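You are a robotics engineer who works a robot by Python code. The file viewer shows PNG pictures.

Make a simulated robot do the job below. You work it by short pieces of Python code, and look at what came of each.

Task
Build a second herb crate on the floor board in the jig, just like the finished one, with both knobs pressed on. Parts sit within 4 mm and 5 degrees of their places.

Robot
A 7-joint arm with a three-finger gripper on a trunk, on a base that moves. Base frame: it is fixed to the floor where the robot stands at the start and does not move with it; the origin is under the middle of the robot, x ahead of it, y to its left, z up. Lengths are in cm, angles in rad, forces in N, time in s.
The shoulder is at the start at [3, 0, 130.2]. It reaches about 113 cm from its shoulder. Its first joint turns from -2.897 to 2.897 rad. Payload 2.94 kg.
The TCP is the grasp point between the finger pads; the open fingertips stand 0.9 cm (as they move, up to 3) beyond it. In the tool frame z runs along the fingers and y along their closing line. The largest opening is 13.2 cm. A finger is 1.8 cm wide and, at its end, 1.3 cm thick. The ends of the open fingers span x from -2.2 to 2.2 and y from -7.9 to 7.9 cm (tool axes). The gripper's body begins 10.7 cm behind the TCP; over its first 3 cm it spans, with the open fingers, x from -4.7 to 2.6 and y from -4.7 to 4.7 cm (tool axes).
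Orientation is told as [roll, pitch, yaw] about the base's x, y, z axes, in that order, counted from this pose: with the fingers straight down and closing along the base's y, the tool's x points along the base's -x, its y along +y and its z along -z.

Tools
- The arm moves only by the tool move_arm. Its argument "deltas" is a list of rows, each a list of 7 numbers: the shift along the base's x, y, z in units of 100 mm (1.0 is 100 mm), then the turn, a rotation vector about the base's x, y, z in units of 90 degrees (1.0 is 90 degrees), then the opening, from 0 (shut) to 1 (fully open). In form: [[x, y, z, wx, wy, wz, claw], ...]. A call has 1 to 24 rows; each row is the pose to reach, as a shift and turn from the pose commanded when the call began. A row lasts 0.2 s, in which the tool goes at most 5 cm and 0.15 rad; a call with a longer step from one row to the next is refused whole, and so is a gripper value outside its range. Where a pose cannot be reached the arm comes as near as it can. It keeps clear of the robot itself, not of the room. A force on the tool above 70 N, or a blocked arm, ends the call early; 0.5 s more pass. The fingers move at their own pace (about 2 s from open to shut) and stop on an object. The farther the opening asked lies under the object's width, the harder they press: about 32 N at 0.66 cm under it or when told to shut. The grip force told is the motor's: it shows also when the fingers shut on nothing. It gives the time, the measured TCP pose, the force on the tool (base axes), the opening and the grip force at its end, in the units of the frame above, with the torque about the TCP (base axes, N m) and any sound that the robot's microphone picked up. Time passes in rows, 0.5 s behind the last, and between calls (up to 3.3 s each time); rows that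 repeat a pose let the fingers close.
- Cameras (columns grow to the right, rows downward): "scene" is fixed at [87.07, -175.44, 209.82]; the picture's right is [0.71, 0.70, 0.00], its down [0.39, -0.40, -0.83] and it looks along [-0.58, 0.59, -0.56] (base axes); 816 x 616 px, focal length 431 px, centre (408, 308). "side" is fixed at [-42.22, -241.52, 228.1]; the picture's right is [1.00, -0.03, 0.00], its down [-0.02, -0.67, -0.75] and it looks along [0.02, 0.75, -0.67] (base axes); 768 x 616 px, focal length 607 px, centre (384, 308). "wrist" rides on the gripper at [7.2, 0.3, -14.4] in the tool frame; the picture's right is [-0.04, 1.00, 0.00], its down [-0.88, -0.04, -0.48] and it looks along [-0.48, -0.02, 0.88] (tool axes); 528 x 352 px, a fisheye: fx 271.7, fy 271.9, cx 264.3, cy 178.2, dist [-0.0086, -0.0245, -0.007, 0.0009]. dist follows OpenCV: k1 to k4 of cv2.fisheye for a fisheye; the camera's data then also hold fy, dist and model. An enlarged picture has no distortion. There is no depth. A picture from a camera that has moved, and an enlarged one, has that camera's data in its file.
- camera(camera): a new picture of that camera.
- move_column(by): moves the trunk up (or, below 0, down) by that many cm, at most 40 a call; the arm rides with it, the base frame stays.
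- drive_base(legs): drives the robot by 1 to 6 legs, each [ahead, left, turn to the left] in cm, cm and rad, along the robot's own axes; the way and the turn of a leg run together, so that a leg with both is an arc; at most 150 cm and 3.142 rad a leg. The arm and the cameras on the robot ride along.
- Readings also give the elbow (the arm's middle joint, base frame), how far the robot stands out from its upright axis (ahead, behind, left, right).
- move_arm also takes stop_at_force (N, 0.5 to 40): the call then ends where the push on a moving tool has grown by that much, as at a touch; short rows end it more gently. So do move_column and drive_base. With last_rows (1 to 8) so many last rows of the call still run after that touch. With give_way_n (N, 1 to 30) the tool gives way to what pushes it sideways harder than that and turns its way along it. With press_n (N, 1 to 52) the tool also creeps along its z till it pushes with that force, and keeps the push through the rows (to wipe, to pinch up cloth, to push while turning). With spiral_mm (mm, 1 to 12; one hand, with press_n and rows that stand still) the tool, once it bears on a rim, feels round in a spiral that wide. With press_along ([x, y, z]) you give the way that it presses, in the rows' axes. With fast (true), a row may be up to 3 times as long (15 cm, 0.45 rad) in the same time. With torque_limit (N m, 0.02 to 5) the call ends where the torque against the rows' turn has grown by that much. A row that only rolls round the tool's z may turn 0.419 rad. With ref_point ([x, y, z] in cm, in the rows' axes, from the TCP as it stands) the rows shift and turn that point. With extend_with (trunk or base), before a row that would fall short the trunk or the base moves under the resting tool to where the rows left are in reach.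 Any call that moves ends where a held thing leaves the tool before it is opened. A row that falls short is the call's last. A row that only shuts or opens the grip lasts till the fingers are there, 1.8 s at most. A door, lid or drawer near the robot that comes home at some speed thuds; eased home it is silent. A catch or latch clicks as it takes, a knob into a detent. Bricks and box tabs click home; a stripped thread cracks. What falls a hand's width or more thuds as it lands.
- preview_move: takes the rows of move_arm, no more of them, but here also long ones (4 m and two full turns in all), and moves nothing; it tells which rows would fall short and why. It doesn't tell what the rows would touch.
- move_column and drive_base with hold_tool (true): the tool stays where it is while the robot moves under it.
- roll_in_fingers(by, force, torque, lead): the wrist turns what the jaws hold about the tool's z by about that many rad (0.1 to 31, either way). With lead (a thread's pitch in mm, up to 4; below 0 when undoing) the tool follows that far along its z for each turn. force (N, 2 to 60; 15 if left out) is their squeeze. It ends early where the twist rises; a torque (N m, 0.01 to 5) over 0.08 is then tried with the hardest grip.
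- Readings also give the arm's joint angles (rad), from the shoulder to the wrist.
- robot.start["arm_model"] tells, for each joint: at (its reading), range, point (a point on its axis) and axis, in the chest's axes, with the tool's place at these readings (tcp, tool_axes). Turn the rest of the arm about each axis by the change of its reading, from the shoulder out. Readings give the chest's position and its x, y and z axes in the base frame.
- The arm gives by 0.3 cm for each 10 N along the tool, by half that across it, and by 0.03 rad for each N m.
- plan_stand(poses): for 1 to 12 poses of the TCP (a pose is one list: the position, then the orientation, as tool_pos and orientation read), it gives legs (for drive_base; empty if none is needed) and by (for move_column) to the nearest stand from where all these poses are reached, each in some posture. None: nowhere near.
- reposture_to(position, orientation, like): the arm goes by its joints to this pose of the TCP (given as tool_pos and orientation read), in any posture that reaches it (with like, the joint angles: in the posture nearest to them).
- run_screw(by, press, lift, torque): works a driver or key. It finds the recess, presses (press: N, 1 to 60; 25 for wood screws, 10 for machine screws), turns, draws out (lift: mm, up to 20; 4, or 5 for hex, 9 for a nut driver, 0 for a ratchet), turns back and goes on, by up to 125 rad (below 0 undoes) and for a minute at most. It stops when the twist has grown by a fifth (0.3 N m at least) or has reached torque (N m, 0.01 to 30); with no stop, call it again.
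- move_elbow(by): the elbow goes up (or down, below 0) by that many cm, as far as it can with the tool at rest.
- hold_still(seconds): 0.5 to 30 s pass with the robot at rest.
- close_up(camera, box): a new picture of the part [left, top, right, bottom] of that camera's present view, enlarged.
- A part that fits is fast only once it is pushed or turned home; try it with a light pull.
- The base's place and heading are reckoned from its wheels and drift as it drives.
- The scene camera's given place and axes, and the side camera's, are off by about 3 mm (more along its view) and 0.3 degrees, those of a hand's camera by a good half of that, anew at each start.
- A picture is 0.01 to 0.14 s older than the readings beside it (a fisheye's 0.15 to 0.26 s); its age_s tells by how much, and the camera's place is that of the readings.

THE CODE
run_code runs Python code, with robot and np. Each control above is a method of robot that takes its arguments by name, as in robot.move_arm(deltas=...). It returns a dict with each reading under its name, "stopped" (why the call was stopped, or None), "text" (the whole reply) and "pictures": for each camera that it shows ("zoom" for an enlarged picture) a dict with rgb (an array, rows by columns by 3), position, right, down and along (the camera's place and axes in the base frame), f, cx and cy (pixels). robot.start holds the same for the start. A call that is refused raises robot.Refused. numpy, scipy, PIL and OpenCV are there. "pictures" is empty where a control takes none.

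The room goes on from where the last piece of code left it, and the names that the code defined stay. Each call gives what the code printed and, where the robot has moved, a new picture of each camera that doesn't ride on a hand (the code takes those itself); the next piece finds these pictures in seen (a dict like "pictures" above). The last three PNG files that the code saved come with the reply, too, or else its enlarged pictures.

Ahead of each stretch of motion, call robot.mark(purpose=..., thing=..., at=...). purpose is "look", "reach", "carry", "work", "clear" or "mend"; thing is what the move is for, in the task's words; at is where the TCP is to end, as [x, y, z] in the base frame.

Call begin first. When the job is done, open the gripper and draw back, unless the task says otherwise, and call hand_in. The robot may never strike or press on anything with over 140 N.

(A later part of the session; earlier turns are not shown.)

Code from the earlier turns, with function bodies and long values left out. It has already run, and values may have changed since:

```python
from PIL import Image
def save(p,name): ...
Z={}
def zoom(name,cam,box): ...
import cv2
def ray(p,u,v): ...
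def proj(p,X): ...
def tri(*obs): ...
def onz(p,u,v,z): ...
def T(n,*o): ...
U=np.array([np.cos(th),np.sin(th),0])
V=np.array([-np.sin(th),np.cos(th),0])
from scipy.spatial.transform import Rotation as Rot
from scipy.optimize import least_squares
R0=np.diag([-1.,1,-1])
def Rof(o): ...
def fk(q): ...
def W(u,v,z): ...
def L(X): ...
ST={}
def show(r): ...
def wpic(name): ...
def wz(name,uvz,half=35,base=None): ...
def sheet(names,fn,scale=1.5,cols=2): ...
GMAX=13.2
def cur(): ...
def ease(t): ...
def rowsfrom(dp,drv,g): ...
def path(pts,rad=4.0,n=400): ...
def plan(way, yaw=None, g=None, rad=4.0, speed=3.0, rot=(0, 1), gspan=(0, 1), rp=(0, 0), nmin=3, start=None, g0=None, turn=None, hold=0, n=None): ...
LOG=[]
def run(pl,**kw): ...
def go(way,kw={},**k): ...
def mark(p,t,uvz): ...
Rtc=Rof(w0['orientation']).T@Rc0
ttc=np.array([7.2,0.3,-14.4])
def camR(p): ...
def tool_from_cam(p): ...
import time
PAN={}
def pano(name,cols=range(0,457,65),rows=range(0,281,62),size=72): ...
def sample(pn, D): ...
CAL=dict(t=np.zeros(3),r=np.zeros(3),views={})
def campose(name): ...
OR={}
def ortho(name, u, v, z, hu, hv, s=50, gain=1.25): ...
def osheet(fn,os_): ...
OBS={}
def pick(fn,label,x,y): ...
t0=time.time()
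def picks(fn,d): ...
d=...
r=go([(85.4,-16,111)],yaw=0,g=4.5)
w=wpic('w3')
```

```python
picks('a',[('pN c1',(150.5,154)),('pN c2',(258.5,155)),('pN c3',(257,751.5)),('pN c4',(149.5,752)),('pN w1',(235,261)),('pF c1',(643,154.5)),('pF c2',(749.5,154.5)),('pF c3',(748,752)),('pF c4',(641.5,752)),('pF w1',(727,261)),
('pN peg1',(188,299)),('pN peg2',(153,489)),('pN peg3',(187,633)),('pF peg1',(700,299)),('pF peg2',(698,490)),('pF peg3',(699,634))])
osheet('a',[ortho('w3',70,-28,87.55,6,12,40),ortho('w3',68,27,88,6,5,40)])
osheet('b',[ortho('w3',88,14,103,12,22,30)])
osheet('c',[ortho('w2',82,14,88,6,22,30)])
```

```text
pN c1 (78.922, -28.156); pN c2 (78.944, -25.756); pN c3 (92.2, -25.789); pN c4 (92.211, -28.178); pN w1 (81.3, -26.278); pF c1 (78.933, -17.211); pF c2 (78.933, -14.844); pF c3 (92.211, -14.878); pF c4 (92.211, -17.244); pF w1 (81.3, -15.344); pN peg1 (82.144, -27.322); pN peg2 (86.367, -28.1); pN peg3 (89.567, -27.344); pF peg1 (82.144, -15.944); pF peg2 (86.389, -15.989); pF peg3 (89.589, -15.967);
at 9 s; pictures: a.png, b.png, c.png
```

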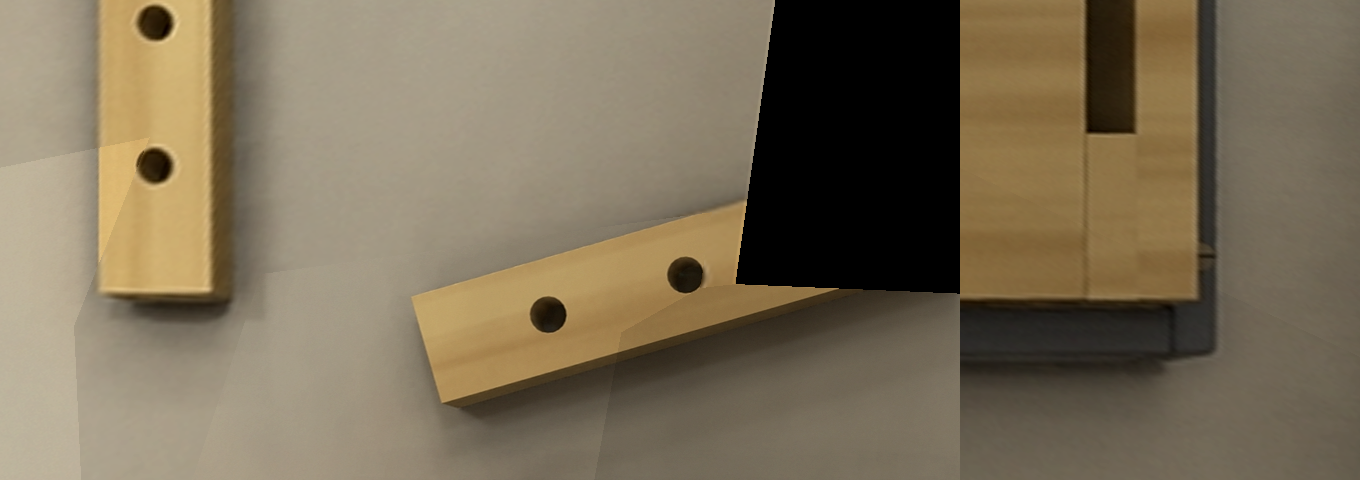

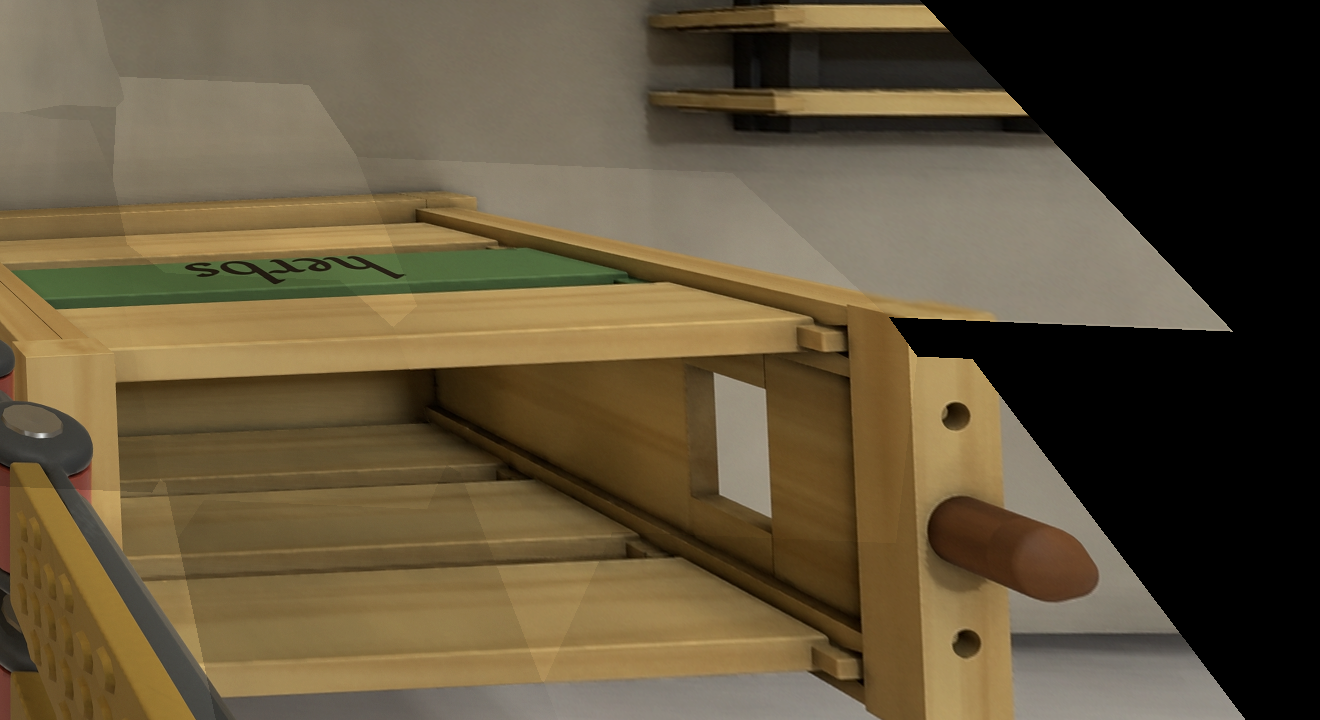

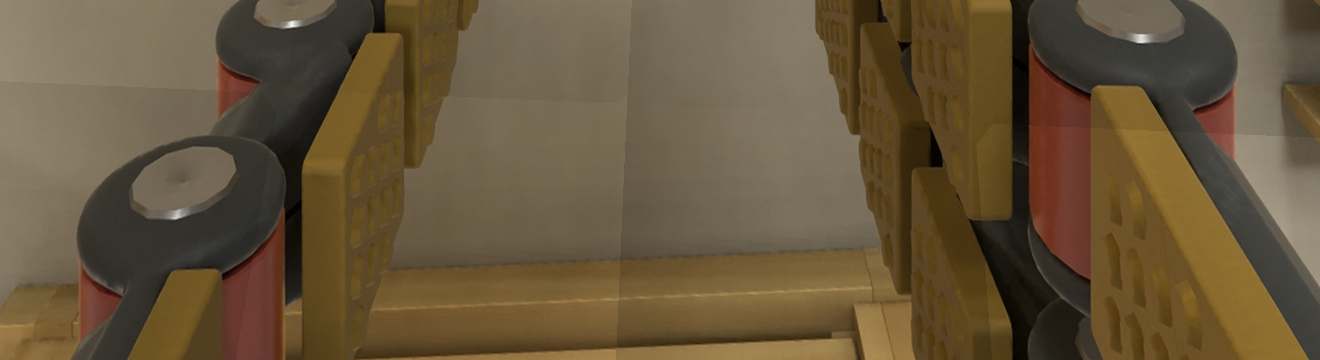

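```python
picks('a',[('barB h2',(155.5,21.5)),('barB h3',(155,164.5)),('barA h2',(685.5,274.5)),('barA h3',(548,314.5)),('barA c4',(412,297)),('barA c3',(442,403)),('slotF c',(1086.5,133)),('slotF b',(1136,133)),('board FR',(1198,299))])
from scipy.sparse import lil_matrix
PLANES={'board':lambda k:k.startswith(('board','slot')),'scr':lambda k:k.startswith('scr'),'bar':lambda k:k.startswith(('barA','barB')),'nub':lambda k:k.startswith('nub'),'ptop':lambda k:k[:4] in('pN c','pF c','pN w','pF w')}
PT={}
def ba(verbose=True,sv=(0.04,0.0012),show_=None):
    views=sorted({v for o in OBS.values() for v in o}); pl=list(PLANES)
    grp={k:next((i for i,p in enumerate(pl) if PLANES[p](k)),None) for k in OBS}
    names=[k for k in OBS if len(OBS[k])>1 or grp[k] is not None]
    X0={}
    for k in names:
        if len(OBS[k])>1:
            A=np.zeros((3,3));b=np.zeros(3)
            for v,d in OBS[k].items():
                c,R=campose(v);d=R@d;M=np.eye(3)-np.outer(d,d);A+=M;b+=M@c
            X0[k]=np.linalg.solve(A,b)
    z0=[np.median([X0[k][2] for k in X0 if grp[k]==i]) for i in range(len(pl))]
    for k in names:
        if k not in X0:
            (v,d),=OBS[k].items();c,R=campose(v);d=R@d;X0[k]=c+d*(z0[grp[k]]-c[2])/d[2]
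    nv=len(views); ii=np.array([i for i,k in enumerate(names) for v in OBS[k]]); jj=np.array([views.index(v) for k in names for v in OBS[k]]); dd=np.array([d for k in names for d in OBS[k].values()])
    Rb=np.array([camR(PAN[v]['base']) for v in views]); cb_=np.array([PAN[v]['base']['position'] for v in views])
    gi=np.array([i for i,k in enumerate(names) if grp[k] is not None]); gg=np.array([grp[names[i]] for i in gi])
    arm=np.einsum('nij,j->ni',Rb,Rtc.T@ttc)
    def un(x): return x[:3],x[3:6],x[6:6+6*nv].reshape(nv,6),x[6+6*nv:6+6*nv+len(pl)],x[6+6*nv+len(pl):].reshape(-1,3)
    def res(x):
        t,rr,vp,zp,X=un(x)
        c=cb_+Rb@t+vp[:,:3]+np.cross(vp[:,3:],arm); R=Rot.from_rotvec(vp[:,3:]).as_matrix()@Rb@Rot.from_rotvec(rr).as_matrix()
        e=np.einsum('ni,nij->nj',X[ii]-c[jj],R[jj]); e/=np.linalg.norm(e,axis=1,keepdims=True)
        return np.r_[((e-dd)/0.0005).ravel(),t/0.15,rr/0.003,(vp[:,:3]/sv[0]).ravel(),(vp[:,3:]/sv[1]).ravel(),(X[gi,2]-zp[gg])/0.01]
    s=least_squares(res,np.r_[np.zeros(6+6*nv),z0,np.array([X0[k] for k in names]).ravel()],x_scale='jac')
    t,rr,vp,zp,X=un(s.x); CAL['t'],CAL['r']=t,rr
    for i,v in enumerate(views): CAL['views'][v]=(vp[i,:3]+np.cross(vp[i,3:],arm[i]),vp[i,3:])
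    cov=np.sqrt(np.diag(np.linalg.pinv(s.jac.T@s.jac)))
    e=np.linalg.norm(s.fun[:3*len(ii)].reshape(-1,3),axis=1)
    print('mount t(tool)',(Rtc@t).round(3),cov[:3].round(3),'r',rr.round(4),cov[3:6].round(4),'rms',np.sqrt((e**2).mean()).round(2),dict(zip(pl,zp.round(2))))
    for i,k in enumerate(names): PT[k]=L(X[i])
    print('worst',[(names[ii[i]],views[jj[i]],e[i].round(1)) for i in np.argsort(-e)[:4]])
    if verbose:
        for i,v in enumerate(views): print(v,L(vp[i,:3]).round(3),L(vp[i,3:]).round(4))
    for k in names:
        if show_ is None or k.startswith(show_): print(k,PT[k].round(2),len(OBS[k]))
ba()
def toolplane(name,y,xr=(-4,4),zr=(-5,3),s=60):
    xx,zz=np.meshgrid(np.arange(xr[0],xr[1],1/s),np.arange(zr[0],zr[1],1/s))
    X=np.stack([xx,np.full_like(xx,y),zz],-1)-(ttc+Rtc@CAL['t'])
    D=X@Rtc@Rot.from_rotvec(CAL['r']).as_matrix()@camR(PAN[name]['base']).T
    im=np.clip(sample(PAN[name],D)*1.4,0,255).astype(np.uint8)
    im[int(-zr[0]*s),:]=(255,0,0); im[:,int(-xr[0]*s)]=(255,0,0); return im
Image.fromarray(np.hstack([toolplane('w3',-2.245),toolplane('w3',2.245)])).save('a.png')
```

```text
barB h2 (64.537, -36.112); barB h3 (68.112, -36.125); barA h2 (70.862, -22.863); barA h3 (71.862, -26.3); barA c4 (71.425, -29.7); barA c3 (74.075, -28.95); slotF c (65.325, 25.163); slotF b (65.325, 26.4); board FR (69.475, 27.95); 
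mount t(tool) [-0.181 -0.337  0.001] [0.14  0.145 0.148] r [ 0.     -0.0037  0.0021] [0.0012 0.0011 0.0012] rms 0.58 {'board': np.float64(87.7), 'scr': np.float64(87.18), 'bar': np.float64(87.33), 'nub': np.float64(91.06), 'ptop': np.float64(103.24)}
worst [('nubN0', 'w1', np.float64(1.7)), ('nubF5', 'w2', np.float64(1.5)), ('nubN0', 'w2', np.float64(1.5)), ('pF c2', 'w2', np.float64(1.5))]
w1 [-0.083 -0.03   0.072] [-0.0002 -0.0016 -0.0008]
w2 [ 0.155  0.063 -0.133] [-0.0002  0.0002  0.0002]
w3 [-0.072 -0.033  0.062] [-0.0001  0.0016  0.0002]
board NL [55.05 -4.55 87.7 ] 1
board NR [69.48 -4.63 87.7 ] 1
slotN d [59.23 -3.01 87.7 ] 1
slotN a [59.24 -1.73 87.7 ] 1
slotN b [65.34 -1.77 87.7 ] 1
slotN c [65.34 -3.05 87.7 ] 1
scrN1 [56.23 -5.26 87.18] 1
scrN2 [68.3  -5.32 87.18] 1
slotF d [59.36 25.1  87.7 ] 2
slotF a [59.37 26.37 87.7 ] 2
slotF b [65.44 26.33 87.7 ] 3
slotF c [65.44 25.07 87.7 ] 3
board FL [55.22 27.95 87.7 ] 2
board FR [69.62 27.87 87.7 ] 3
scrF1 [56.41 28.62 87.18] 2
scrF2 [68.44 28.54 87.18] 2
nubN0 [57.97 36.11 91.06] 2
nubF0 [58.1  61.44 91.06] 2
nubN1 [62.46 36.08 91.06] 2
nubF1 [62.59 61.4  91.06] 2
nubN2 [66.94 36.05 91.06] 2
nubF2 [67.07 61.39 91.06] 1
nubN3 [71.46 36.03 91.06] 2
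nubF3 [71.57 61.37 91.06] 1
nubN4 [75.95 36.   91.06] 2
nubF4 [76.05 61.29 91.06] 2
nubN5 [80.45 35.97 91.06] 2
nubF5 [80.53 61.26 91.06] 2
pN c1 [ 78.98 -28.67 103.24] 2
pN c2 [ 79.01 -26.25 103.24] 2
pN c3 [ 92.34 -26.32 103.24] 2
pN c4 [ 92.35 -28.73 103.24] 2
pN w1 [ 81.38 -26.79 103.24] 2
pF c1 [ 79.03 -17.65 103.24] 2
pF c2 [ 79.04 -15.26 103.24] 2
pF c3 [ 92.38 -15.34 103.24] 2
pF c4 [ 92.37 -17.72 103.24] 2
pF w1 [ 81.41 -15.78 103.24] 2
pN peg1 [ 82.06 -27.36 104.15] 2
pN peg2 [ 85.64 -27.38 105.47] 2
pN peg3 [ 89.22 -27.39 104.17] 2
pF peg1 [ 82.11 -16.37 104.08] 2
pF peg2 [ 85.72 -16.42 105.38] 2
pF peg3 [ 89.31 -16.42 104.08] 2
barB h1 [ 60.82 -36.73  87.33] 1
barB h2 [ 64.41 -36.73  87.33] 2
barB h3 [ 68.02 -36.75  87.33] 2
barA h1 [ 69.83 -19.88  87.33] 1
barA h2 [ 70.84 -23.36  87.33] 2
barA h3 [ 71.84 -26.83  87.33] 2
barB c1 [ 57.62 -35.31  87.33] 1
barB c2 [ 57.61 -38.13  87.33] 1
barB c3 [ 71.23 -38.2   87.33] 1
barB c4 [ 71.24 -35.37  87.33] 1
barA c1 [ 67.62 -17.18  87.33] 1
barA c2 [ 70.31 -16.41  87.33] 1
barA c3 [ 74.06 -29.51  87.33] 2
barA c4 [ 71.38 -30.27  87.33] 2
at 9 s; pictures: a.png
```

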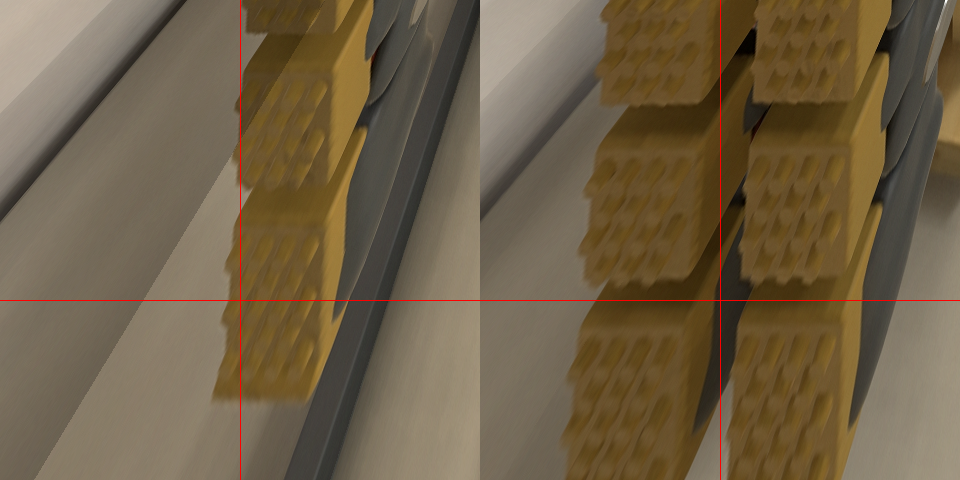

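```python
def toolview(name,ar=(-0.95,-0.2),br=(-0.5,0.45),s=1500,gain=1.4):
    # rows: -x/z from -ar[1] to -ar[0]; columns: y/z
    aa,bb=np.meshgrid(ar[1]-(np.arange(int((ar[1]-ar[0])*s))+.5)/s,br[0]+(np.arange(int((br[1]-br[0])*s))+.5)/s,indexing='ij')
    X=np.stack([aa,bb,np.ones_like(aa)],-1)
    D=X@Rtc@Rot.from_rotvec(CAL['r']).as_matrix()@camR(PAN[name]['base']).T
    return np.clip(sample(PAN[name],D)*gain,0,255).astype(np.uint8)
Image.fromarray(toolview('w2',ar=(-1.05,-0.25))).save('a.png')
```

```text
at 9 s; pictures: a.png
```

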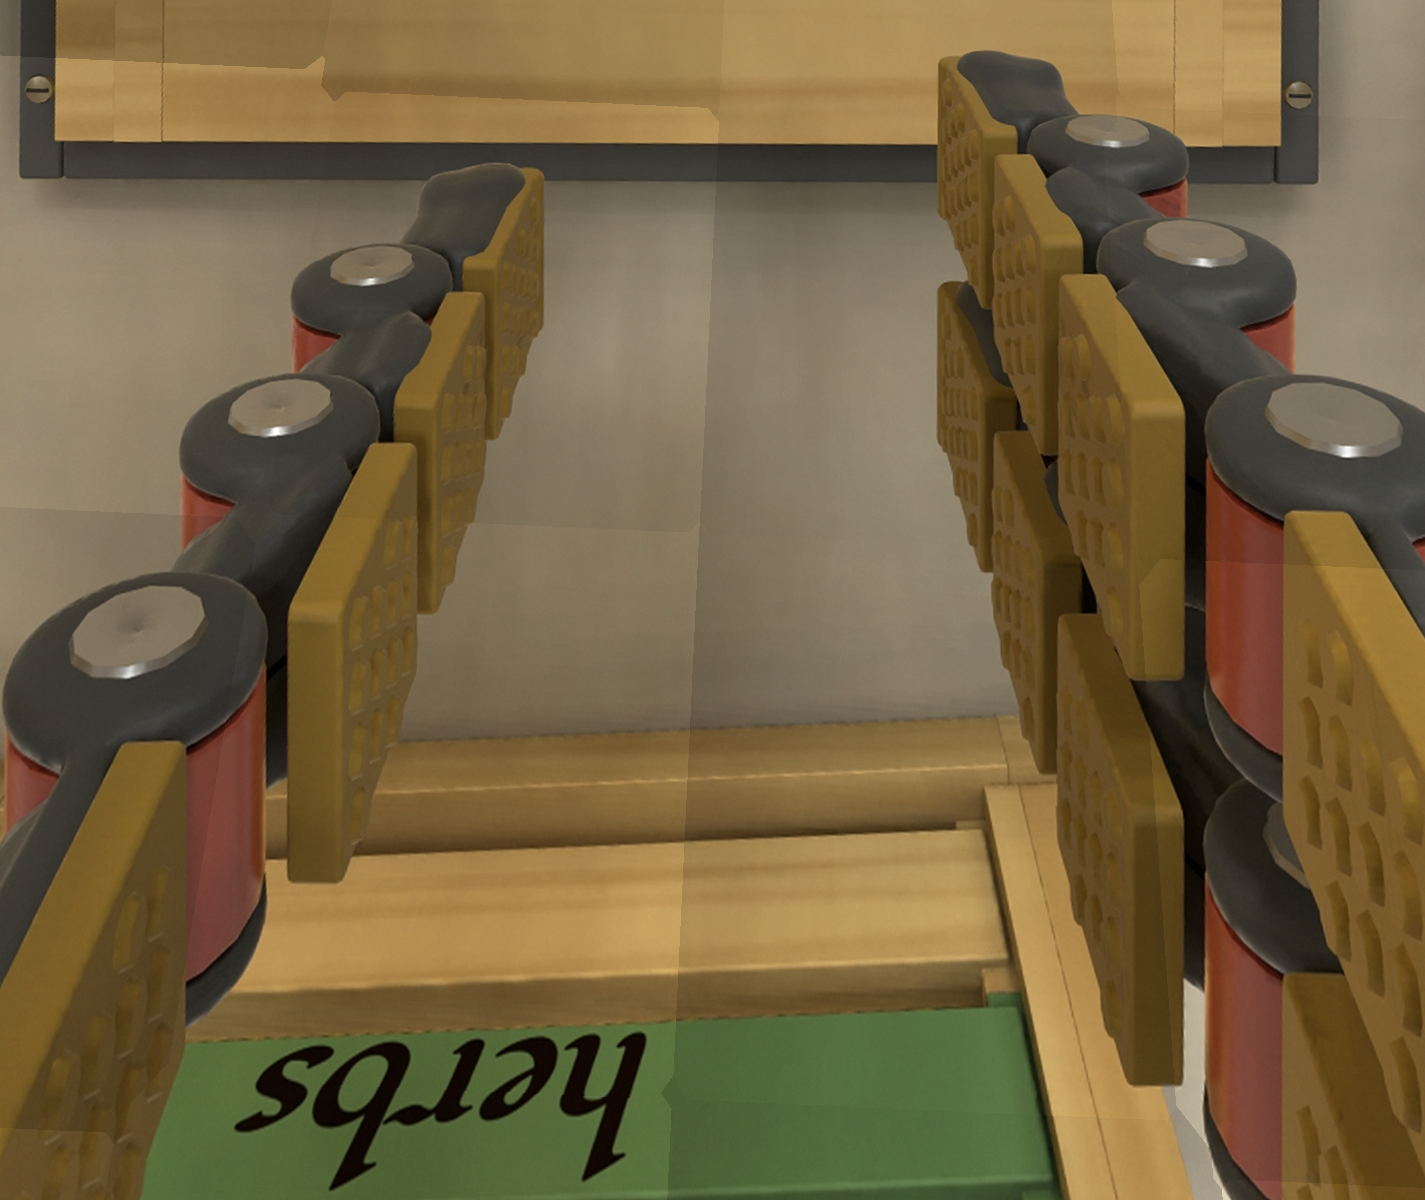

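```python
import inspect
src=inspect.getsource(ba) if False else None
MOUNT=dict(t=np.array([-0.13,-0.21,0.0]),s=np.array([0.08,0.04,0.15]))
def ba(verbose=True,sv=(0.07,0.0015),show_=None):
    views=sorted({v for o in OBS.values() for v in o}); pl=[p for p in PLANES if any(PLANES[p](k) and len(OBS[k])>1 for k in OBS)]
    grp={k:next((i for i,p in enumerate(pl) if PLANES[p](k)),None) for k in OBS}
    names=[k for k in OBS if len(OBS[k])>1 or grp[k] is not None]
    X0={}
    for k in names:
        if len(OBS[k])>1:
            A=np.zeros((3,3));b=np.zeros(3)
            for v,d in OBS[k].items():
                c,R=campose(v);d=R@d;M=np.eye(3)-np.outer(d,d);A+=M;b+=M@c
            X0[k]=np.linalg.solve(A,b)
    z0=[np.median([X0[k][2] for k in X0 if grp[k]==i]) for i in range(len(pl))]
    for k in names:
        if k not in X0:
            (v,d),=OBS[k].items();c,R=campose(v);d=R@d;X0[k]=c+d*(z0[grp[k]]-c[2])/d[2]
    nv=len(views); ii=np.array([i for i,k in enumerate(names) for v in OBS[k]]); jj=np.array([views.index(v) for k in names for v in OBS[k]]); dd=np.array([d for k in names for d in OBS[k].values()])
    Rb=np.array([camR(PAN[v]['base']) for v in views]); cb_=np.array([PAN[v]['base']['position'] for v in views])
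    gi=np.array([i for i,k in enumerate(names) if grp[k] is not None]); gg=np.array([grp[names[i]] for i in gi])
    arm=np.einsum('nij,j->ni',Rb,Rtc.T@ttc)
    def un(x): return x[:3],x[3:6],x[6:6+6*nv].reshape(nv,6),x[6+6*nv:6+6*nv+len(pl)],x[6+6*nv+len(pl):].reshape(-1,3)
    def res(x):
        t,rr,vp,zp,X=un(x)
        c=cb_+Rb@t+vp[:,:3]+np.cross(vp[:,3:],arm); R=Rot.from_rotvec(vp[:,3:]).as_matrix()@Rb@Rot.from_rotvec(rr).as_matrix()
        e=np.einsum('ni,nij->nj',X[ii]-c[jj],R[jj]); e/=np.linalg.norm(e,axis=1,keepdims=True)
        return np.r_[((e-dd)/0.0005).ravel(),(Rtc@t-MOUNT['t'])/MOUNT['s'],rr/0.003,(vp[:,:3]/sv[0]).ravel(),(vp[:,3:]/sv[1]).ravel(),(X[gi,2]-zp[gg])/0.01]
    s=least_squares(res,np.r_[np.zeros(6+6*nv),z0,np.array([X0[k] for k in names]).ravel()],x_scale='jac',max_nfev=12)
    t,rr,vp,zp,X=un(s.x); CAL['t'],CAL['r']=t,rr
    for i,v in enumerate(views): CAL['views'][v]=(vp[i,:3]+np.cross(vp[i,3:],arm[i]),vp[i,3:])
    e=np.linalg.norm(s.fun[:3*len(ii)].reshape(-1,3),axis=1)
    print('mount t(tool)',(Rtc@t).round(3),'r',rr.round(4),'rms',np.sqrt((e**2).mean()).round(2),{a:round(float(b),2) for a,b in zip(pl,zp)})
    for i,k in enumerate(names): PT[k]=L(X[i])
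    print('worst',[(names[ii[i]],views[jj[i]],round(float(e[i]),1)) for i in np.argsort(-e)[:4]])
    if verbose:
        for i,v in enumerate(views): print(v,L(vp[i,:3]).round(3),L(vp[i,3:]).round(4))
    for k in names:
        if show_ is None or k.startswith(show_): print(k,PT[k].round(2),len(OBS[k]))
def toolmap(name):
    c,R=campose(name); Rn=R@Rot.from_rotvec(CAL['r']).as_matrix().T; Rt=Rn@Rtc.T
    return L(c-Rn@CAL['t']-Rt@ttc), Rot.from_matrix(Rt@R0).as_euler('xyz')
ba(show_=('slot','pF','pN'))
print(toolmap('w3'))
pc=np.mean([PT['pF peg%d'%i] for i in (1,2,3)],0); uc=np.mean([PT['pF c%d'%i][0] for i in (1,2,3,4)]); print(pc,uc)
dd=PT['pF c3']+PT['pF c4']-PT['pF c1']-PT['pF c2']; yawF=np.degrees(np.arctan2(dd[1],dd[0])); print(yawF)
mark('reach','first end panel',(uc,pc[1],98.6))
r=go([(uc,pc[1],98.6)],yaw=yawF,g=4.0,start=toolmap('w3'),speed=2.0)
print(L(tool_from_cam(wpic('w4'))[0]))
```

```text
mount t(tool) [-0.155 -0.221  0.001] r [-0.0004 -0.0029  0.0029] rms 0.48 {'board': 87.72, 'scr': 87.2, 'bar': 87.29, 'nub': 91.08, 'ptop': 103.21}
worst [('pF c2', 'w2', 1.5), ('pF peg2', 'w2', 1.4), ('nubN0', 'w1', 1.3), ('pN c4', 'w2', 1.2)]
w1 [-0.117 -0.047  0.112] [ 0.0002 -0.002  -0.0004]
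w2 [ 0.193  0.076 -0.155] [-0.0006  0.0004 -0.0003]
w3 [-0.076 -0.029  0.043] [-0.0003  0.0014 -0.0002]
slotN d [59.23 -2.82 87.72] 1
slotN a [59.25 -1.55 87.72] 1
slotN b [65.34 -1.59 87.72] 1
slotN c [65.34 -2.87 87.72] 1
slotF d [59.39 25.26 87.72] 2
slotF a [59.4  26.52 87.72] 2
slotF b [65.47 26.48 87.72] 3
slotF c [65.46 25.21 87.72] 3
pN c1 [ 78.96 -28.53 103.21] 2
pN c2 [ 78.99 -26.1  103.21] 2
pN c3 [ 92.32 -26.19 103.21] 2
pN c4 [ 92.33 -28.6  103.21] 2
pN w1 [ 81.35 -26.65 103.21] 2
pF c1 [ 79.01 -17.5  103.21] 2
pF c2 [ 79.02 -15.11 103.21] 2
pF c3 [ 92.37 -15.21 103.21] 2
pF c4 [ 92.36 -17.59 103.21] 2
pF w1 [ 81.39 -15.63 103.21] 2
pN peg1 [ 82.03 -27.23 104.11] 2
pN peg2 [ 85.62 -27.25 105.43] 2
pN peg3 [ 89.2  -27.26 104.13] 2
pF peg1 [ 82.09 -16.23 104.05] 2
pF peg2 [ 85.7  -16.28 105.36] 2
pF peg3 [ 89.29 -16.28 104.05] 2
(array([ 85.22382628, -16.1009754 , 111.12051463]), array([-0.00191657, -0.00380811,  0.29660797]))
[ 85.69368901 -16.26360236 104.48649212] 85.69152626111645
-0.3924183989582888
rows 7
t 10.7 uvz [ 85.75 -16.24  98.47] rp [-0.002 -0.001] yaw_rel -0.5 Fuvz [ 0.6 -0.1  0.2] Tuvz [ 0.01 -0.   -0.02] grip 4.01 0.1 stopped None
   > joints allow a turn about the tool's z of: [3.316, -2.618]
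[ 85.73937487 -16.20813999  98.60698313]
at 11 s; pictures: scene, side, w4.png
```

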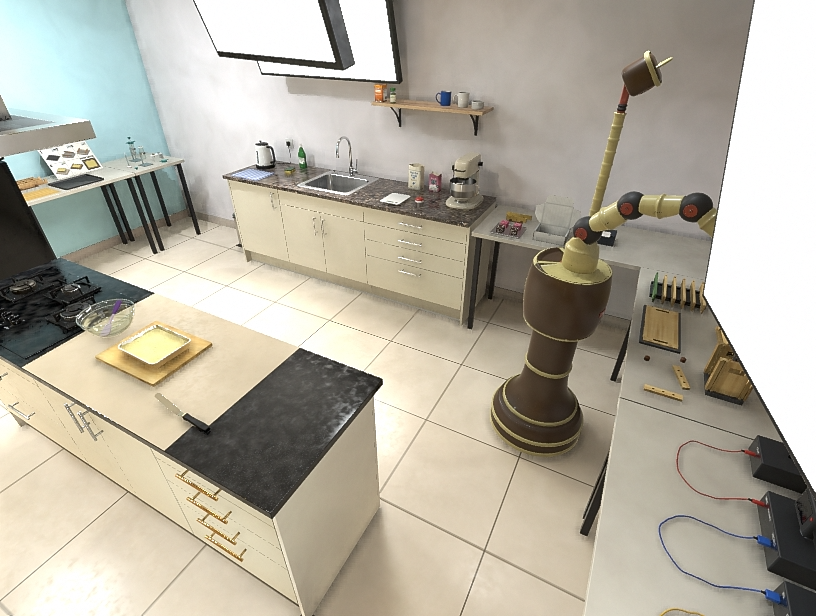

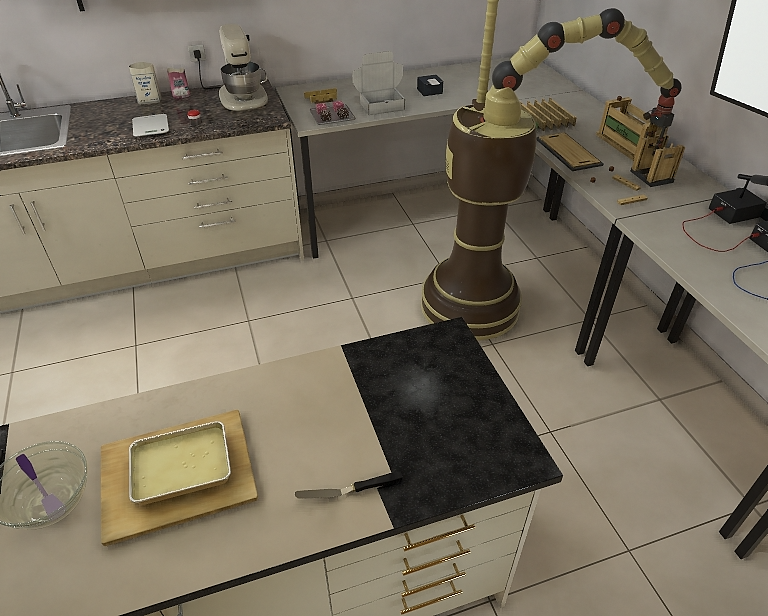

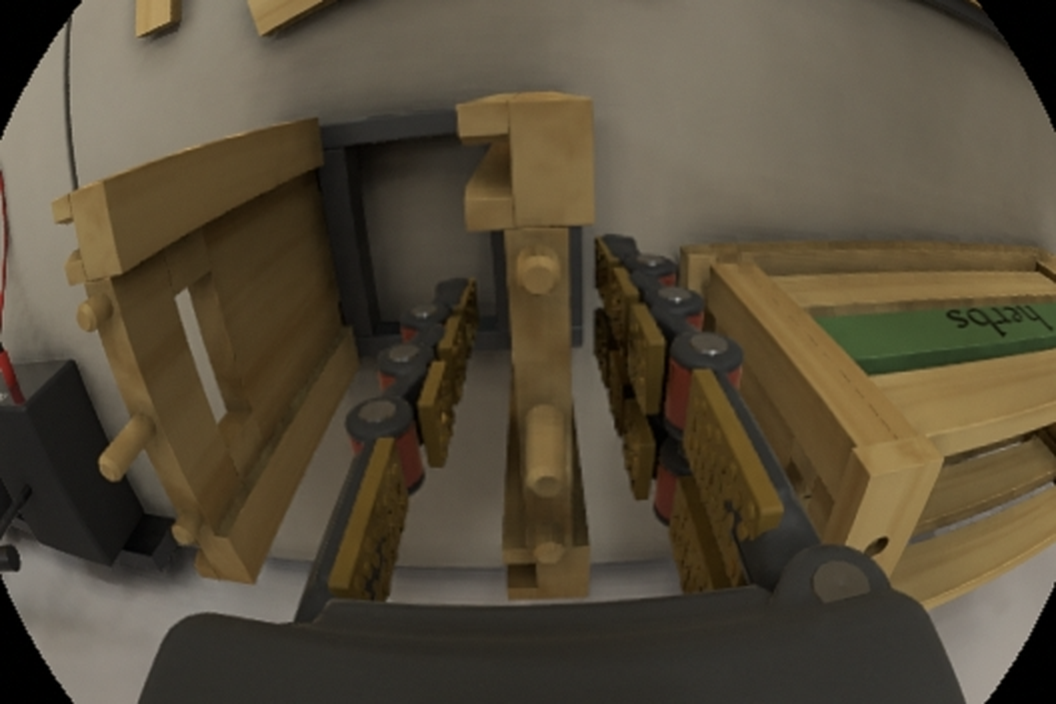

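```python
pano('w4',cols=[0,65,130,195,235,270],rows=range(0,281,62))
def grip(g,n=1):
    ST['g']=g; r=robot.move_arm(deltas=[[0,0,0,0,0,0,g/GMAX]]*n); LOG.append(r); return show(r)
r=grip(0)
wpic('w5'); pano('w5',cols=[0,65,130,195,235,270],rows=range(0,281,62)); print(toolmap('w4'),toolmap('w5'))
osheet('a',[ortho('w4',85.7,-16.3,103.2,8,2.5,65),ortho('w5',85.7,-16.3,103.2,8,2.5,65),ortho('w4',85.7,-27.3,103.2,8,2.5,65),ortho('w5',85.7,-27.3,103.2,8,2.5,65)])
```

```text
t 11.8 uvz [ 85.77 -16.27  98.45] rp [-0.002  0.001] yaw_rel -0.5 Fuvz [-0.4 -0.3 -0.7] Tuvz [-0.03 -0.01  0.  ] grip 1.2 31.8 stopped None
   > mean force: [-0.02, 0.24, 0.19]
   > joints allow a turn about the tool's z of: [3.316, -2.618]
(array([ 85.73937487, -16.20813999,  98.60698313]), array([-0.00088193,  0.00048614,  0.29014192])) (array([ 85.75881716, -16.23659764,  98.58785071]), array([-0.00143794,  0.0016313 ,  0.29024451]))
at 12 s; pictures: scene, side, w5.png, a.png
```

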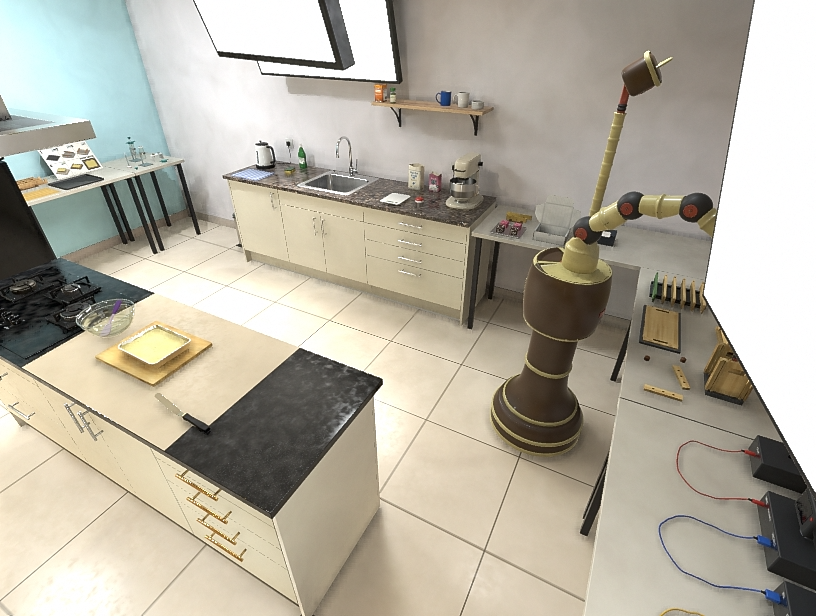

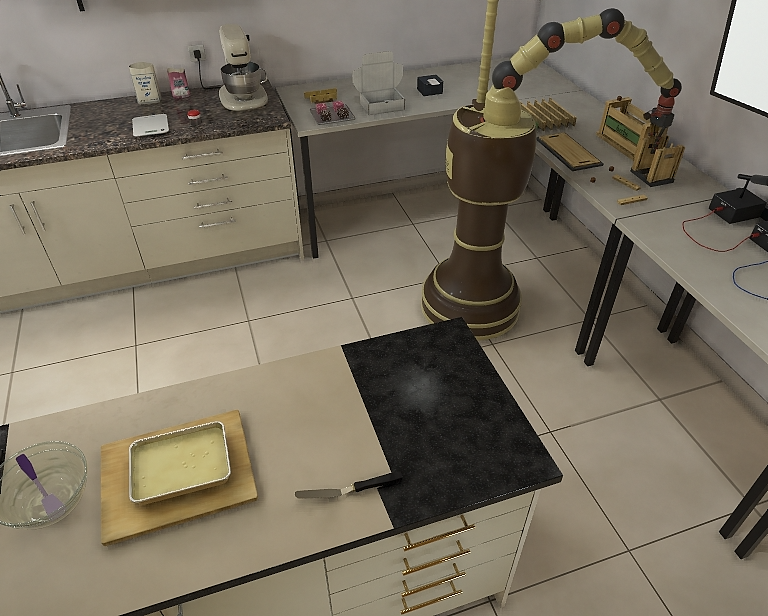

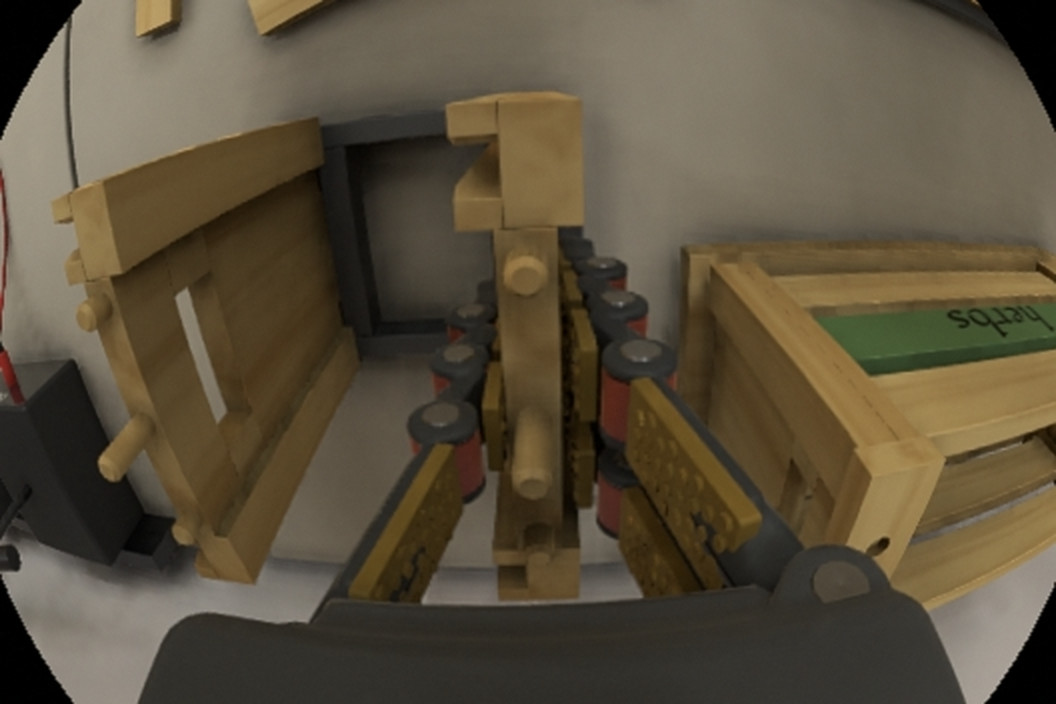

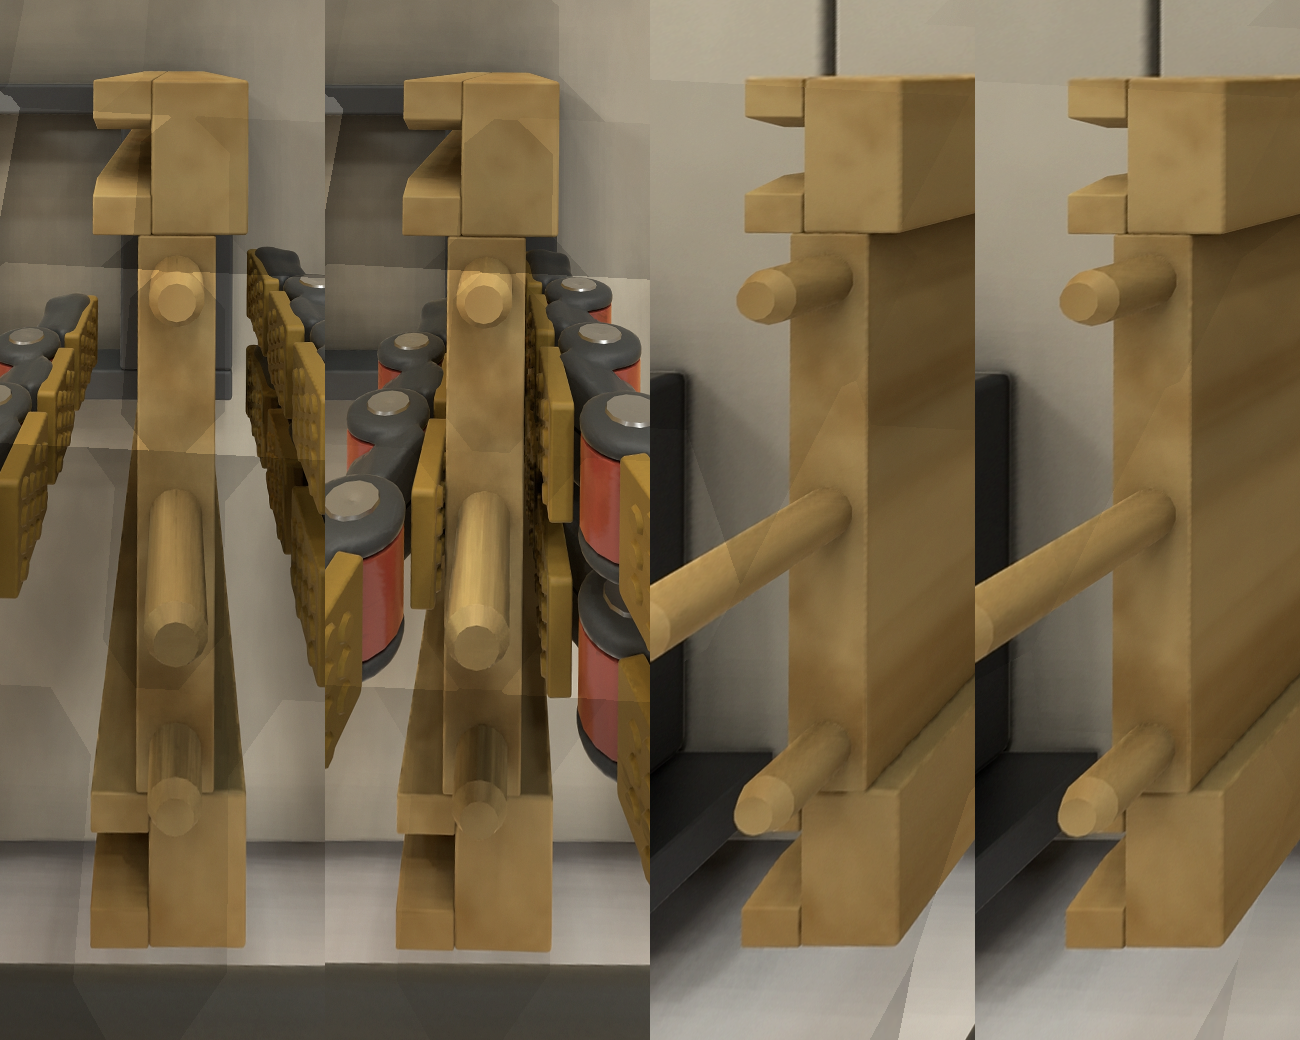

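```python
picks('a',[('pF c1',(93.5,80)),('pF c2',(248,81)),('pF c3',(245.5,947)),('pF c4',(90.5,947)),('pF w1',(215,237)),('pF peg1',(176.5,302)),('pF peg2',(175.5,644)),('pF peg3',(175,816)),
('pN c1',(745,79)),('pN c2',(903,80)),('pN c3',(899,946)),('pN c4',(741.5,946)),('pN w1',(869,235)),('pN peg1',(755,301)),('pN peg3',(752,817))])
PLANES['ptop']=lambda k:k[:4] in('pN c','pF c','pN w','pF w')
ba(show_=('slot','pN'))
sF=np.mean([PT['slotF '+k] for k in 'abcd'],0); sN=np.mean([PT['slotN '+k] for k in 'abcd'],0); yawB=-np.degrees(np.arctan2(sF[0]-sN[0],sF[1]-sN[1])); print(sF,sN,yawB)
p,o=toolmap('w5')
mark('carry','first end panel',(sF[0],sF[1],98.1))
r=go([(p[0],p[1],104.5),(68,-11,105),(sF[0],sF[1]-3,104),(sF[0]-0.1,sF[1],100.8)],rad=[3,12,4],yaw=yawB,start=(p,o),speed=3.0)
wpic('w6'); pano('w6',cols=[0,65,130,195,235,270,325,390,455],rows=range(0,281,62)); print(toolmap('w6'))
osheet('a',[ortho('w6',61,26,87.72,9,7,60)])
zoom('s1','side',[535,100,595,155]); zoom('c1','scene',[635,270,700,325])
Image.fromarray(np.hstack([Z['s1']['rgb'],Z['c1']['rgb']])).save('b.png')
import os
for f in ['s1.png','c1.png']: os.remove(f)
```

```text
pF c1 (78.931, -17.362); pF c2 (78.946, -14.985); pF c3 (92.269, -15.023); pF c4 (92.269, -17.408); pF w1 (81.346, -15.492); pF peg1 (82.346, -16.085); pF peg2 (87.608, -16.1); pF peg3 (90.254, -16.108); pN c1 (78.915, -28.338); pN c2 (78.931, -25.908); pN c3 (92.254, -25.969); pN c4 (92.254, -28.392); pN w1 (81.315, -26.431); pN peg1 (82.331, -28.185); pN peg3 (90.269, -28.231); 
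mount t(tool) [-0.159 -0.221  0.001] r [-0.0002 -0.0034  0.0029] rms 0.68 {'board': 87.77, 'scr': 87.25, 'bar': 87.35, 'nub': 91.12, 'ptop': 103.22}
worst [('pF peg2', 'w2', 2.1), ('pF c2', 'w2', 2.0), ('pF c1', 'w3', 1.5), ('pF w1', 'w3', 1.5)]
w1 [-0.117 -0.055  0.114] [ 0.0001 -0.002  -0.    ]
w2 [ 0.184  0.095 -0.159] [-0.0001  0.0003  0.0005]
w3 [-0.099  0.051  0.021] [0.0001 0.0016 0.0005]
w4 [ 0.033 -0.091  0.024] [-0.0009  0.0001 -0.0019]
slotN d [59.23 -2.79 87.77] 1
slotN a [59.24 -1.51 87.77] 1
slotN b [65.32 -1.55 87.77] 1
slotN c [65.32 -2.83 87.77] 1
slotF d [59.37 25.26 87.77] 2
slotF a [59.38 26.52 87.77] 2
slotF b [65.43 26.48 87.77] 3
slotF c [65.43 25.22 87.77] 3
pN c1 [ 78.93 -28.44 103.23] 3
pN c2 [ 78.95 -26.01 103.22] 3
pN c3 [ 92.28 -26.09 103.22] 3
pN c4 [ 92.28 -28.51 103.22] 3
pN w1 [ 81.33 -26.54 103.22] 3
pN peg1 [ 82.   -27.12 104.17] 3
pN peg2 [ 85.58 -27.15 105.45] 2
pN peg3 [ 89.14 -27.13 104.2 ] 3
[62.40346617 25.86760691 87.77087292] [62.27817177 -2.16966818 87.77024011] -0.2560445913720698
rows 20
t 16.3 uvz [ 62.72  25.95 102.53] rp [-0.036 -0.008] yaw_rel -0.27 Fuvz [-1.6  0.5 40.8] Tuvz [-1.5   0.21  0.04] grip 1.59 31.6 stopped None
   > joints allow a turn about the tool's z of: [2.443, -3.316]
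(array([ 62.71951676,  26.01927159, 102.38767568]), array([-0.0372689 , -0.00793515,  0.28722904]))
at 16 s; pictures: scene, side, w6.png, a.png, b.png
```

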